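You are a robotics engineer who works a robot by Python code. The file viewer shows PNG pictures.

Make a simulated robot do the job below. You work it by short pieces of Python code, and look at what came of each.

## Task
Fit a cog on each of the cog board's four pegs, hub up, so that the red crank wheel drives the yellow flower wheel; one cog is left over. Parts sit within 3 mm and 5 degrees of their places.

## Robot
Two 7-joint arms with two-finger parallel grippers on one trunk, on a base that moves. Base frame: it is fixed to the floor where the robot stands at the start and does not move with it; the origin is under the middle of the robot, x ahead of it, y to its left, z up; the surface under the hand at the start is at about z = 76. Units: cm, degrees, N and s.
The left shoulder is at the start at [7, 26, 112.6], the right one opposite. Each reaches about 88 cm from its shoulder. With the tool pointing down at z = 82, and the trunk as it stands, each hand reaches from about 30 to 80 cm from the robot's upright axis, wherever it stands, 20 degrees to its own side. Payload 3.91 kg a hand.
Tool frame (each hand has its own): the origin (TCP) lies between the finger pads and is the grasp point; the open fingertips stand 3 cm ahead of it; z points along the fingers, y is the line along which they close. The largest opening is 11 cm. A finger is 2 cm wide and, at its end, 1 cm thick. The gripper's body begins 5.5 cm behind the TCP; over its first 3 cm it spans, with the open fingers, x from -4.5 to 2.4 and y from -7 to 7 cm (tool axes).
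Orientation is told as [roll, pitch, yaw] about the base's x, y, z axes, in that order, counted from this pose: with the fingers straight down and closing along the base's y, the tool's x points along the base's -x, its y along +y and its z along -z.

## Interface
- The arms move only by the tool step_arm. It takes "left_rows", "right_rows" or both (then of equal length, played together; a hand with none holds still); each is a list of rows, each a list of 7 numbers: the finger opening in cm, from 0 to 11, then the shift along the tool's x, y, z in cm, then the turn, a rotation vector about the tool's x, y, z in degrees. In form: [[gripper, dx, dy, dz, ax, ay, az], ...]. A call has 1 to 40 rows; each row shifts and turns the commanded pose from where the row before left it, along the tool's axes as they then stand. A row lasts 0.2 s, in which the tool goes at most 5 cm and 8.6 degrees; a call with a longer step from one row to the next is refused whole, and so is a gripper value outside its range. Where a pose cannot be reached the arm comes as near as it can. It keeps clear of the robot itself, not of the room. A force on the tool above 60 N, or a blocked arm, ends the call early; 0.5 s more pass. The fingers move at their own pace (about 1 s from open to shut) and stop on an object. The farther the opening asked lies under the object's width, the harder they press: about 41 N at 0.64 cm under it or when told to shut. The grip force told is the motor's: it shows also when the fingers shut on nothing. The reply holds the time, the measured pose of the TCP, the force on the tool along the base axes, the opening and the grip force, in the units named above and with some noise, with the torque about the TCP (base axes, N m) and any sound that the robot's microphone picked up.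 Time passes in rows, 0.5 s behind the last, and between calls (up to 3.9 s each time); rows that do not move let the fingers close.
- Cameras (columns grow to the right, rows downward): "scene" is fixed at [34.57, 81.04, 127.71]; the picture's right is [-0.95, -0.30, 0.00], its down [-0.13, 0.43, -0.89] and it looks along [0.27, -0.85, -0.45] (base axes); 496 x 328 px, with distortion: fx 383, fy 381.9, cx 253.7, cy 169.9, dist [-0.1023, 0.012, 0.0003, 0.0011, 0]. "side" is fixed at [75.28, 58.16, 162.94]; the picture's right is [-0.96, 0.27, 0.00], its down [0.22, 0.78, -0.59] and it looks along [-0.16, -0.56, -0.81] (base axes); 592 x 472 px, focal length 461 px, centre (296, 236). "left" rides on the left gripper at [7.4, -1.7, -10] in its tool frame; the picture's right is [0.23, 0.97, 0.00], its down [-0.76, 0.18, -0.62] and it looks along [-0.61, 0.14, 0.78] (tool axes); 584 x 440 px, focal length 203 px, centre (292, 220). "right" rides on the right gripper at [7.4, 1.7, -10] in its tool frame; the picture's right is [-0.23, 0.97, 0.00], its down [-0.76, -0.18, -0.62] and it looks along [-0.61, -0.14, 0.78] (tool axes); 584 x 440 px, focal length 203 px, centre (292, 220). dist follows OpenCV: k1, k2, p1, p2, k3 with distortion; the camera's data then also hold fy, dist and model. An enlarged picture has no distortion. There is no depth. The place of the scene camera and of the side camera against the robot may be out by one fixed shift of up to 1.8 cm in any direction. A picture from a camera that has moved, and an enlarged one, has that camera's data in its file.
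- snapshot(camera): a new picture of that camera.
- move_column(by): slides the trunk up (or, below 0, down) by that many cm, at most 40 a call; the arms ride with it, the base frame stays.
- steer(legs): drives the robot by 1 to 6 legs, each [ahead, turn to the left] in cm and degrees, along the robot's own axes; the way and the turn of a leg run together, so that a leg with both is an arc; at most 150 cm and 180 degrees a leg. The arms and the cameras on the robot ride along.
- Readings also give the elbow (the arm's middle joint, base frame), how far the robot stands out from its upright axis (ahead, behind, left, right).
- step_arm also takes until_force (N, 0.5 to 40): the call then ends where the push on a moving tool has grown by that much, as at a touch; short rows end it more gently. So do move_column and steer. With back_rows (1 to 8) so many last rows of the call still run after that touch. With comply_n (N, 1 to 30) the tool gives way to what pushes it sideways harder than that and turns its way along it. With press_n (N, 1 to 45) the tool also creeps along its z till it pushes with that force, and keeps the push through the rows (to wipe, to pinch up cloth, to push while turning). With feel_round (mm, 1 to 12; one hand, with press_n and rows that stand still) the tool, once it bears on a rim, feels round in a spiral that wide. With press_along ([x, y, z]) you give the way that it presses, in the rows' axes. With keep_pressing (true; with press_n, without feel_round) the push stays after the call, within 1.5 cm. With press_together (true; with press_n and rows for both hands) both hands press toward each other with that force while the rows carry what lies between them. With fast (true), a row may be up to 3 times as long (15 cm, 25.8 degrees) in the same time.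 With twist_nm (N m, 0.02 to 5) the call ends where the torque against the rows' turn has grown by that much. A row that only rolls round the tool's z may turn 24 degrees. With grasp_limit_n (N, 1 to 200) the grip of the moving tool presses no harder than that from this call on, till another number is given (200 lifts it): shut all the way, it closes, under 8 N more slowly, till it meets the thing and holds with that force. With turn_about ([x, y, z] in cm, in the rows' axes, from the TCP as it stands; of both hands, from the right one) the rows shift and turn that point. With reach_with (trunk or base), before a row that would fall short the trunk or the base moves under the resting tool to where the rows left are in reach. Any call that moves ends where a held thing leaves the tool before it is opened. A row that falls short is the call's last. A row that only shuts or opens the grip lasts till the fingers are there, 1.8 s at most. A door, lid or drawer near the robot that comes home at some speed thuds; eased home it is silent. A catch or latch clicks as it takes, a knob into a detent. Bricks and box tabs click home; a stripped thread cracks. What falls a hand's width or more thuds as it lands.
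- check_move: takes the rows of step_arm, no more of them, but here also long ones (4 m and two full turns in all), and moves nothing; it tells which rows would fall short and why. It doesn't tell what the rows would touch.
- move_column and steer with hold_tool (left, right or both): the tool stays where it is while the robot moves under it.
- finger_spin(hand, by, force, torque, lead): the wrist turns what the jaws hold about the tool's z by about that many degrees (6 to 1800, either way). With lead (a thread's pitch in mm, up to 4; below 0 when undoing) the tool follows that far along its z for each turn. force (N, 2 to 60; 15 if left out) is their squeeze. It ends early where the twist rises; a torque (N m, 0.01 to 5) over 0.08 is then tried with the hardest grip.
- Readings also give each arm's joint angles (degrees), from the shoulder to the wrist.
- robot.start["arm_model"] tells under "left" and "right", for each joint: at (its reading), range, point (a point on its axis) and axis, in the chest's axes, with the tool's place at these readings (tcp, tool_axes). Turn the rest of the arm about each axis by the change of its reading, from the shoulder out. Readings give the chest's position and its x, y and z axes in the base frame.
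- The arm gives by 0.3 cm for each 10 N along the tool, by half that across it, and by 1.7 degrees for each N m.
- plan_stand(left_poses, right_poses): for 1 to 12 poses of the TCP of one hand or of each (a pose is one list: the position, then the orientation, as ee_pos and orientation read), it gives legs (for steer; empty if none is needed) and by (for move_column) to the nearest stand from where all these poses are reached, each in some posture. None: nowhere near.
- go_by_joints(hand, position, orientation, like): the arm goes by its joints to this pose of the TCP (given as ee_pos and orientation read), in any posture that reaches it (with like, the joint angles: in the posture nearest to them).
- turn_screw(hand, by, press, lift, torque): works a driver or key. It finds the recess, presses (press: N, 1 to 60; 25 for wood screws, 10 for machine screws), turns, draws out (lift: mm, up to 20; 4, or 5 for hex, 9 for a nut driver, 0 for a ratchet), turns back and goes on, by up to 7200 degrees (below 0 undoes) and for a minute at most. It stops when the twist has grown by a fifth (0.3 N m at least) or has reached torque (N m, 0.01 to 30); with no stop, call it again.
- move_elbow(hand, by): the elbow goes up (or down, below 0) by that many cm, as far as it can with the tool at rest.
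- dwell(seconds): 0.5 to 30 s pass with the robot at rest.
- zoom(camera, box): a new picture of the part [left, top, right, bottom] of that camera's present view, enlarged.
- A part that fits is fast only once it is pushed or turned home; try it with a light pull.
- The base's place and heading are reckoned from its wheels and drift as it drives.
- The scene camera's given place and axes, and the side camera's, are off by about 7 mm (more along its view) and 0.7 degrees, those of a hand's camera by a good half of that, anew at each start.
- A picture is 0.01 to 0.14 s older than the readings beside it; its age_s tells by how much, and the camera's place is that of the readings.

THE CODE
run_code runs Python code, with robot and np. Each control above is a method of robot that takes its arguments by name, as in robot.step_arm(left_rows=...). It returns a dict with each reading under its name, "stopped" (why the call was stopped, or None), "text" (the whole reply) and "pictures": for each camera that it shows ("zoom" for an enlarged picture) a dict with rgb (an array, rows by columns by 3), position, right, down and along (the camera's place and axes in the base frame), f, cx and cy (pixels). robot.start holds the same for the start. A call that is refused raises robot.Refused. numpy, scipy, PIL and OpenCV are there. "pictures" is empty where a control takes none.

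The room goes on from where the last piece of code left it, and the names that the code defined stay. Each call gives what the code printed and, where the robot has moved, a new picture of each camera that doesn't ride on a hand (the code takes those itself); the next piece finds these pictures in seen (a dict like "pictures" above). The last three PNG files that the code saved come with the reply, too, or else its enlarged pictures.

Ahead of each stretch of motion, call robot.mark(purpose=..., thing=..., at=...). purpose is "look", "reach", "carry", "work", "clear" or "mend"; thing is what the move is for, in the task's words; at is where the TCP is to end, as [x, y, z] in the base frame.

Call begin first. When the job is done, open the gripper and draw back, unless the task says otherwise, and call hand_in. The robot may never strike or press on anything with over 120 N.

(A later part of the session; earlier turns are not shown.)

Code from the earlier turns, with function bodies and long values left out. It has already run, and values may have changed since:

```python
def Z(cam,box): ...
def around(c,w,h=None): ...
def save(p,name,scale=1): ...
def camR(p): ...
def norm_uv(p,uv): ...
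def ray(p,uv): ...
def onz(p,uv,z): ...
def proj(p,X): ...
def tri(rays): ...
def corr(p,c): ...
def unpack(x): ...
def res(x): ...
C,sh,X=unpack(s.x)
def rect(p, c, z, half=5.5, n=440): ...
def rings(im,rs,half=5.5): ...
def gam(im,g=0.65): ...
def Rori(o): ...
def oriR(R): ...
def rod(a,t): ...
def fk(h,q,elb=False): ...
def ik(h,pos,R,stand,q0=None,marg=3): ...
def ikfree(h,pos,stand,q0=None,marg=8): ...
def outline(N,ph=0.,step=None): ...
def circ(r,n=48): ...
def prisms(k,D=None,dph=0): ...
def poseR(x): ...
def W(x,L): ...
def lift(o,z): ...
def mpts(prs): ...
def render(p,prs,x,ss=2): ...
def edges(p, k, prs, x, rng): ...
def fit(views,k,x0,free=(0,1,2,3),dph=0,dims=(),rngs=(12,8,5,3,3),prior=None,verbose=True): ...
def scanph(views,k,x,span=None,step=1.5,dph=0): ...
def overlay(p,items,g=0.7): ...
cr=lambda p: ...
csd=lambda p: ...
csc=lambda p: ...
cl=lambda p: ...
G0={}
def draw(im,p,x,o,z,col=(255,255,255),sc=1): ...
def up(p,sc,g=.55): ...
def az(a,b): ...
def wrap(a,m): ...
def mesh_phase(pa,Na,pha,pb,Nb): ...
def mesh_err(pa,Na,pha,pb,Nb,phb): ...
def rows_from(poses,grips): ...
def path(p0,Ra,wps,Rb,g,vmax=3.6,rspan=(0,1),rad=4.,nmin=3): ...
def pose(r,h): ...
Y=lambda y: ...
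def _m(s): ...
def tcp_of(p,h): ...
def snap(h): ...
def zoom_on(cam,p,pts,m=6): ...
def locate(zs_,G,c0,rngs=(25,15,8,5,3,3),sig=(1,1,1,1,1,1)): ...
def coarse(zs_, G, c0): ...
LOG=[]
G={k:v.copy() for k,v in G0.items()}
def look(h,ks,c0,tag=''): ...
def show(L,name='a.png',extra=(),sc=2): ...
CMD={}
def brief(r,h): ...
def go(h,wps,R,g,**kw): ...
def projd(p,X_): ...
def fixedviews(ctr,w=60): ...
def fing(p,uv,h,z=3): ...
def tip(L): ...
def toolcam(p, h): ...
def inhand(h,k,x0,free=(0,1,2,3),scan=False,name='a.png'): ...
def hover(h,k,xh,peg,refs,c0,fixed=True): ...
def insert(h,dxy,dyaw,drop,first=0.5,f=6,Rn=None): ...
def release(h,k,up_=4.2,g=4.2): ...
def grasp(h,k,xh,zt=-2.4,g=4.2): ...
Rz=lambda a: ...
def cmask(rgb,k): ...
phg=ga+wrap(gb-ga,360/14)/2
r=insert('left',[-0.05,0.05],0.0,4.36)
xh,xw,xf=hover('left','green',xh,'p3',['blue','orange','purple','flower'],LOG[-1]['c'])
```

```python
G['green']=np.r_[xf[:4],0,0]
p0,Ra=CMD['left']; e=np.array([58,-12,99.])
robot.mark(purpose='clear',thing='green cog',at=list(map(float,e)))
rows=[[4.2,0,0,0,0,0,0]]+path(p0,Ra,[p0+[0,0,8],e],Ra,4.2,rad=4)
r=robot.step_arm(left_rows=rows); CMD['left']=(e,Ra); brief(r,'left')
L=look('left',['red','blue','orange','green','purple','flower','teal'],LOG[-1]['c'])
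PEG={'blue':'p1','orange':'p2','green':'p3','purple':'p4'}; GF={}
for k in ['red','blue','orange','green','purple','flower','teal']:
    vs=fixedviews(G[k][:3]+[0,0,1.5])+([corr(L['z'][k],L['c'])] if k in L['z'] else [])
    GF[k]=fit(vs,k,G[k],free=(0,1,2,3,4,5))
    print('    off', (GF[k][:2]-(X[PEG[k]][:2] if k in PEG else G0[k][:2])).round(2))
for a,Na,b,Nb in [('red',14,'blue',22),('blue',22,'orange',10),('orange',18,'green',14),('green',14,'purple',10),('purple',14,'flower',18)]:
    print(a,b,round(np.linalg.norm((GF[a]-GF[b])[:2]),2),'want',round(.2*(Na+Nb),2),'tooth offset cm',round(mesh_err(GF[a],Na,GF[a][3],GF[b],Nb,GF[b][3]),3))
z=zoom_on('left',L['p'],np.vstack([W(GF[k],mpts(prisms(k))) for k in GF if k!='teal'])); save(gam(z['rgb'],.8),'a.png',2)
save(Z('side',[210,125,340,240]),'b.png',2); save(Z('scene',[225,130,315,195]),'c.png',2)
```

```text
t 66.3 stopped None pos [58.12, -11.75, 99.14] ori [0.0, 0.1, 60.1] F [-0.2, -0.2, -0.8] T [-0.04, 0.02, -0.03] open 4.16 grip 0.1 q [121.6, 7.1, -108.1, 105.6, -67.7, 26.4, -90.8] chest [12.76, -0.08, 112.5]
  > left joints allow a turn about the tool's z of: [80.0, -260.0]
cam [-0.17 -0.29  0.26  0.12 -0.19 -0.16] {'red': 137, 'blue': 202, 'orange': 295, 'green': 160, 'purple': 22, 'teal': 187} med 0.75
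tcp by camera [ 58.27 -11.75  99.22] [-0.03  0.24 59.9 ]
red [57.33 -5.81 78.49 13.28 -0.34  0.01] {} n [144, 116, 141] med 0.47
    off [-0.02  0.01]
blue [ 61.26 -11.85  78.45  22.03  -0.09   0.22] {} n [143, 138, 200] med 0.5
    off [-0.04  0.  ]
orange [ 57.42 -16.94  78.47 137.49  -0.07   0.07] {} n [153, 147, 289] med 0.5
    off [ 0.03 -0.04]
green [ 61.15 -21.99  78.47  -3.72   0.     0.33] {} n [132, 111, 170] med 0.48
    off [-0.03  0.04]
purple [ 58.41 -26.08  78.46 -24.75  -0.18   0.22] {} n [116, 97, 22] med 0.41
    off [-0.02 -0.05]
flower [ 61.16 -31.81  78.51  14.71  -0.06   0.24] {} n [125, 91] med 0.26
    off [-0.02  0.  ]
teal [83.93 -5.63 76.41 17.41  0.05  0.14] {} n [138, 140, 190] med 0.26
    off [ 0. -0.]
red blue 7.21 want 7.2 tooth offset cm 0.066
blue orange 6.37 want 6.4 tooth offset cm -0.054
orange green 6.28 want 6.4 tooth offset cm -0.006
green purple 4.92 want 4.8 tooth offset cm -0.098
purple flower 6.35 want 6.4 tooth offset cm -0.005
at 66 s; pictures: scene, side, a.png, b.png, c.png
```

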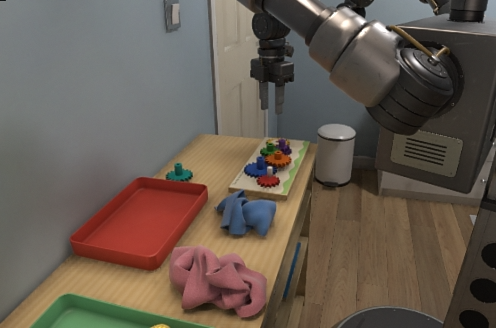

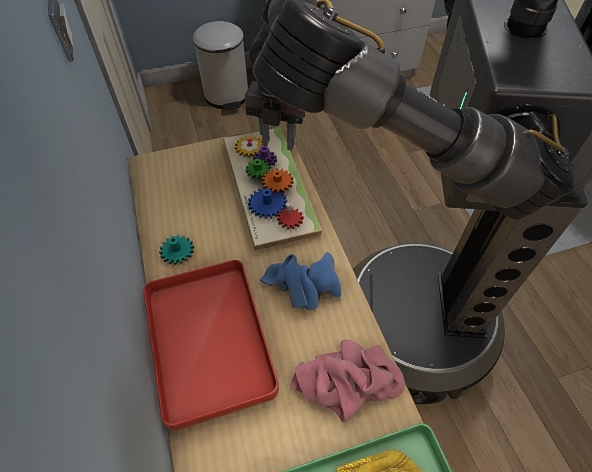

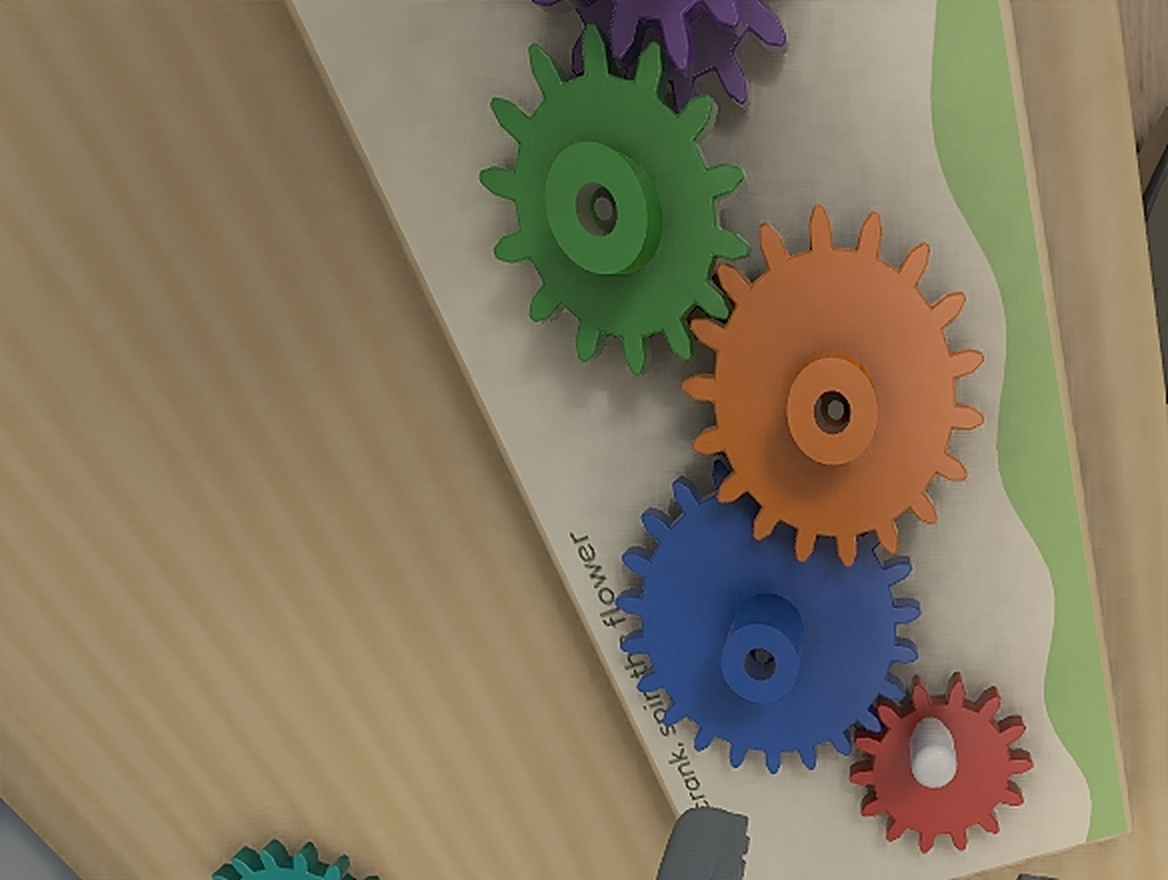

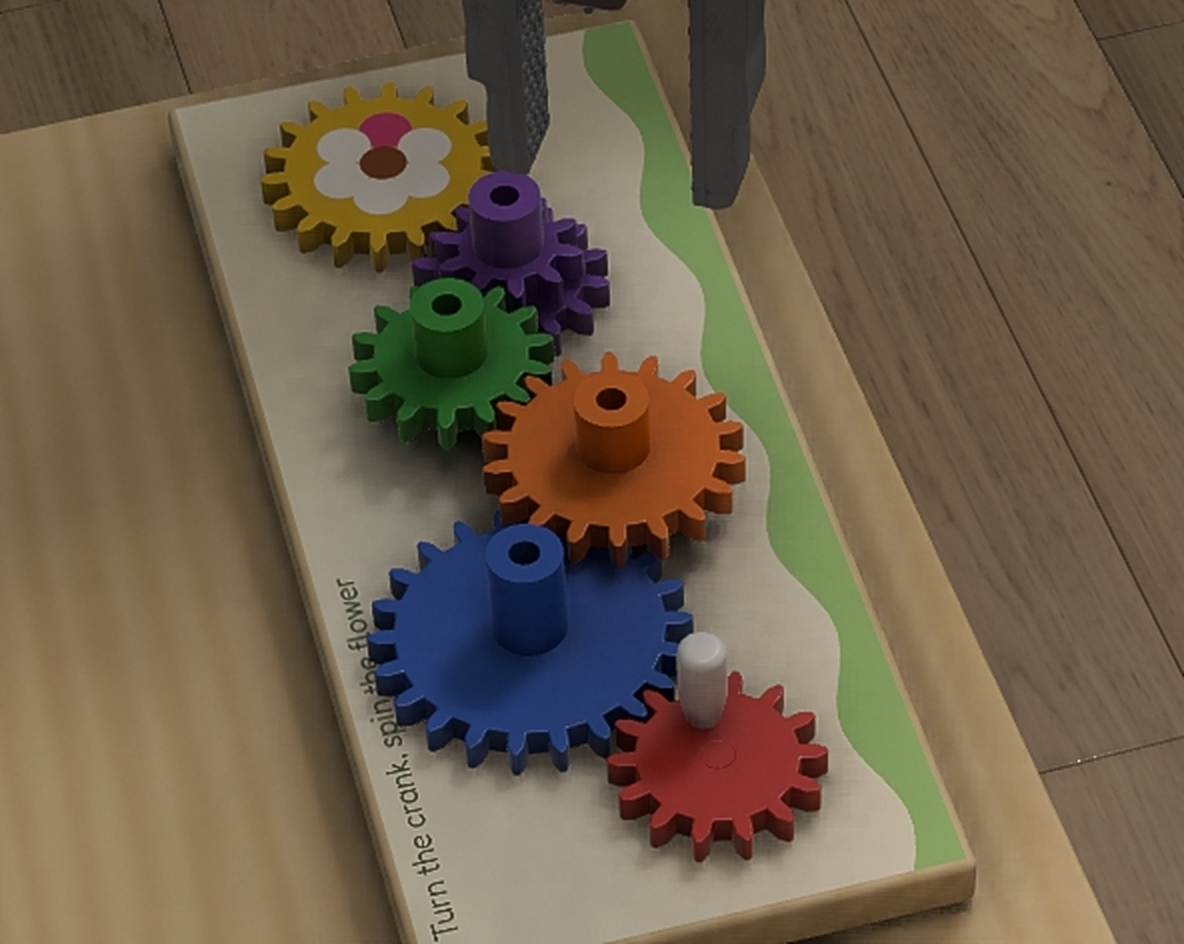

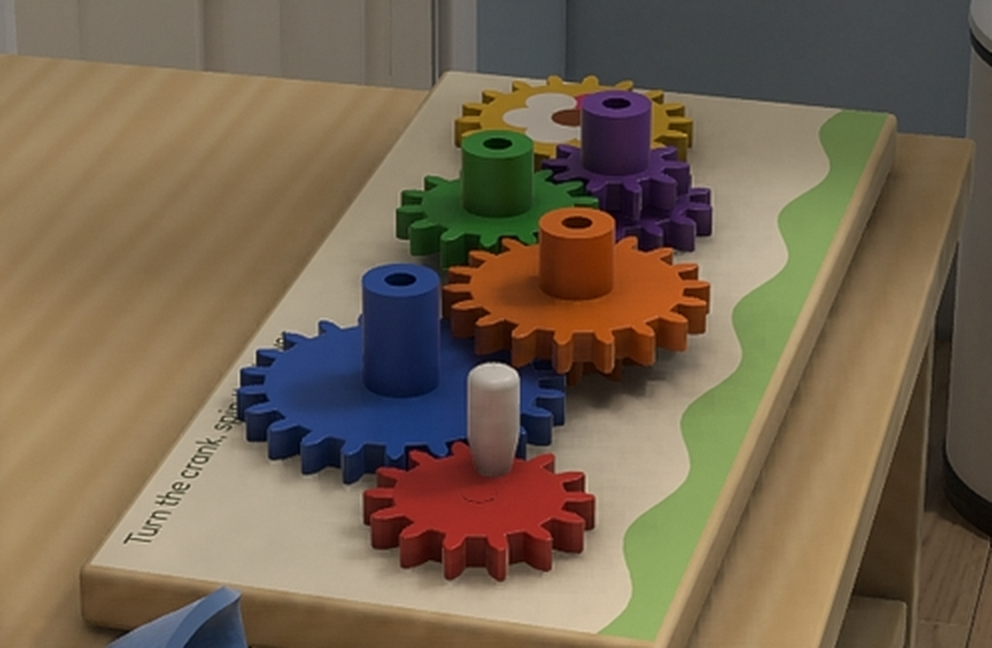

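Request:
hand_in()

```text
Handed in.
```

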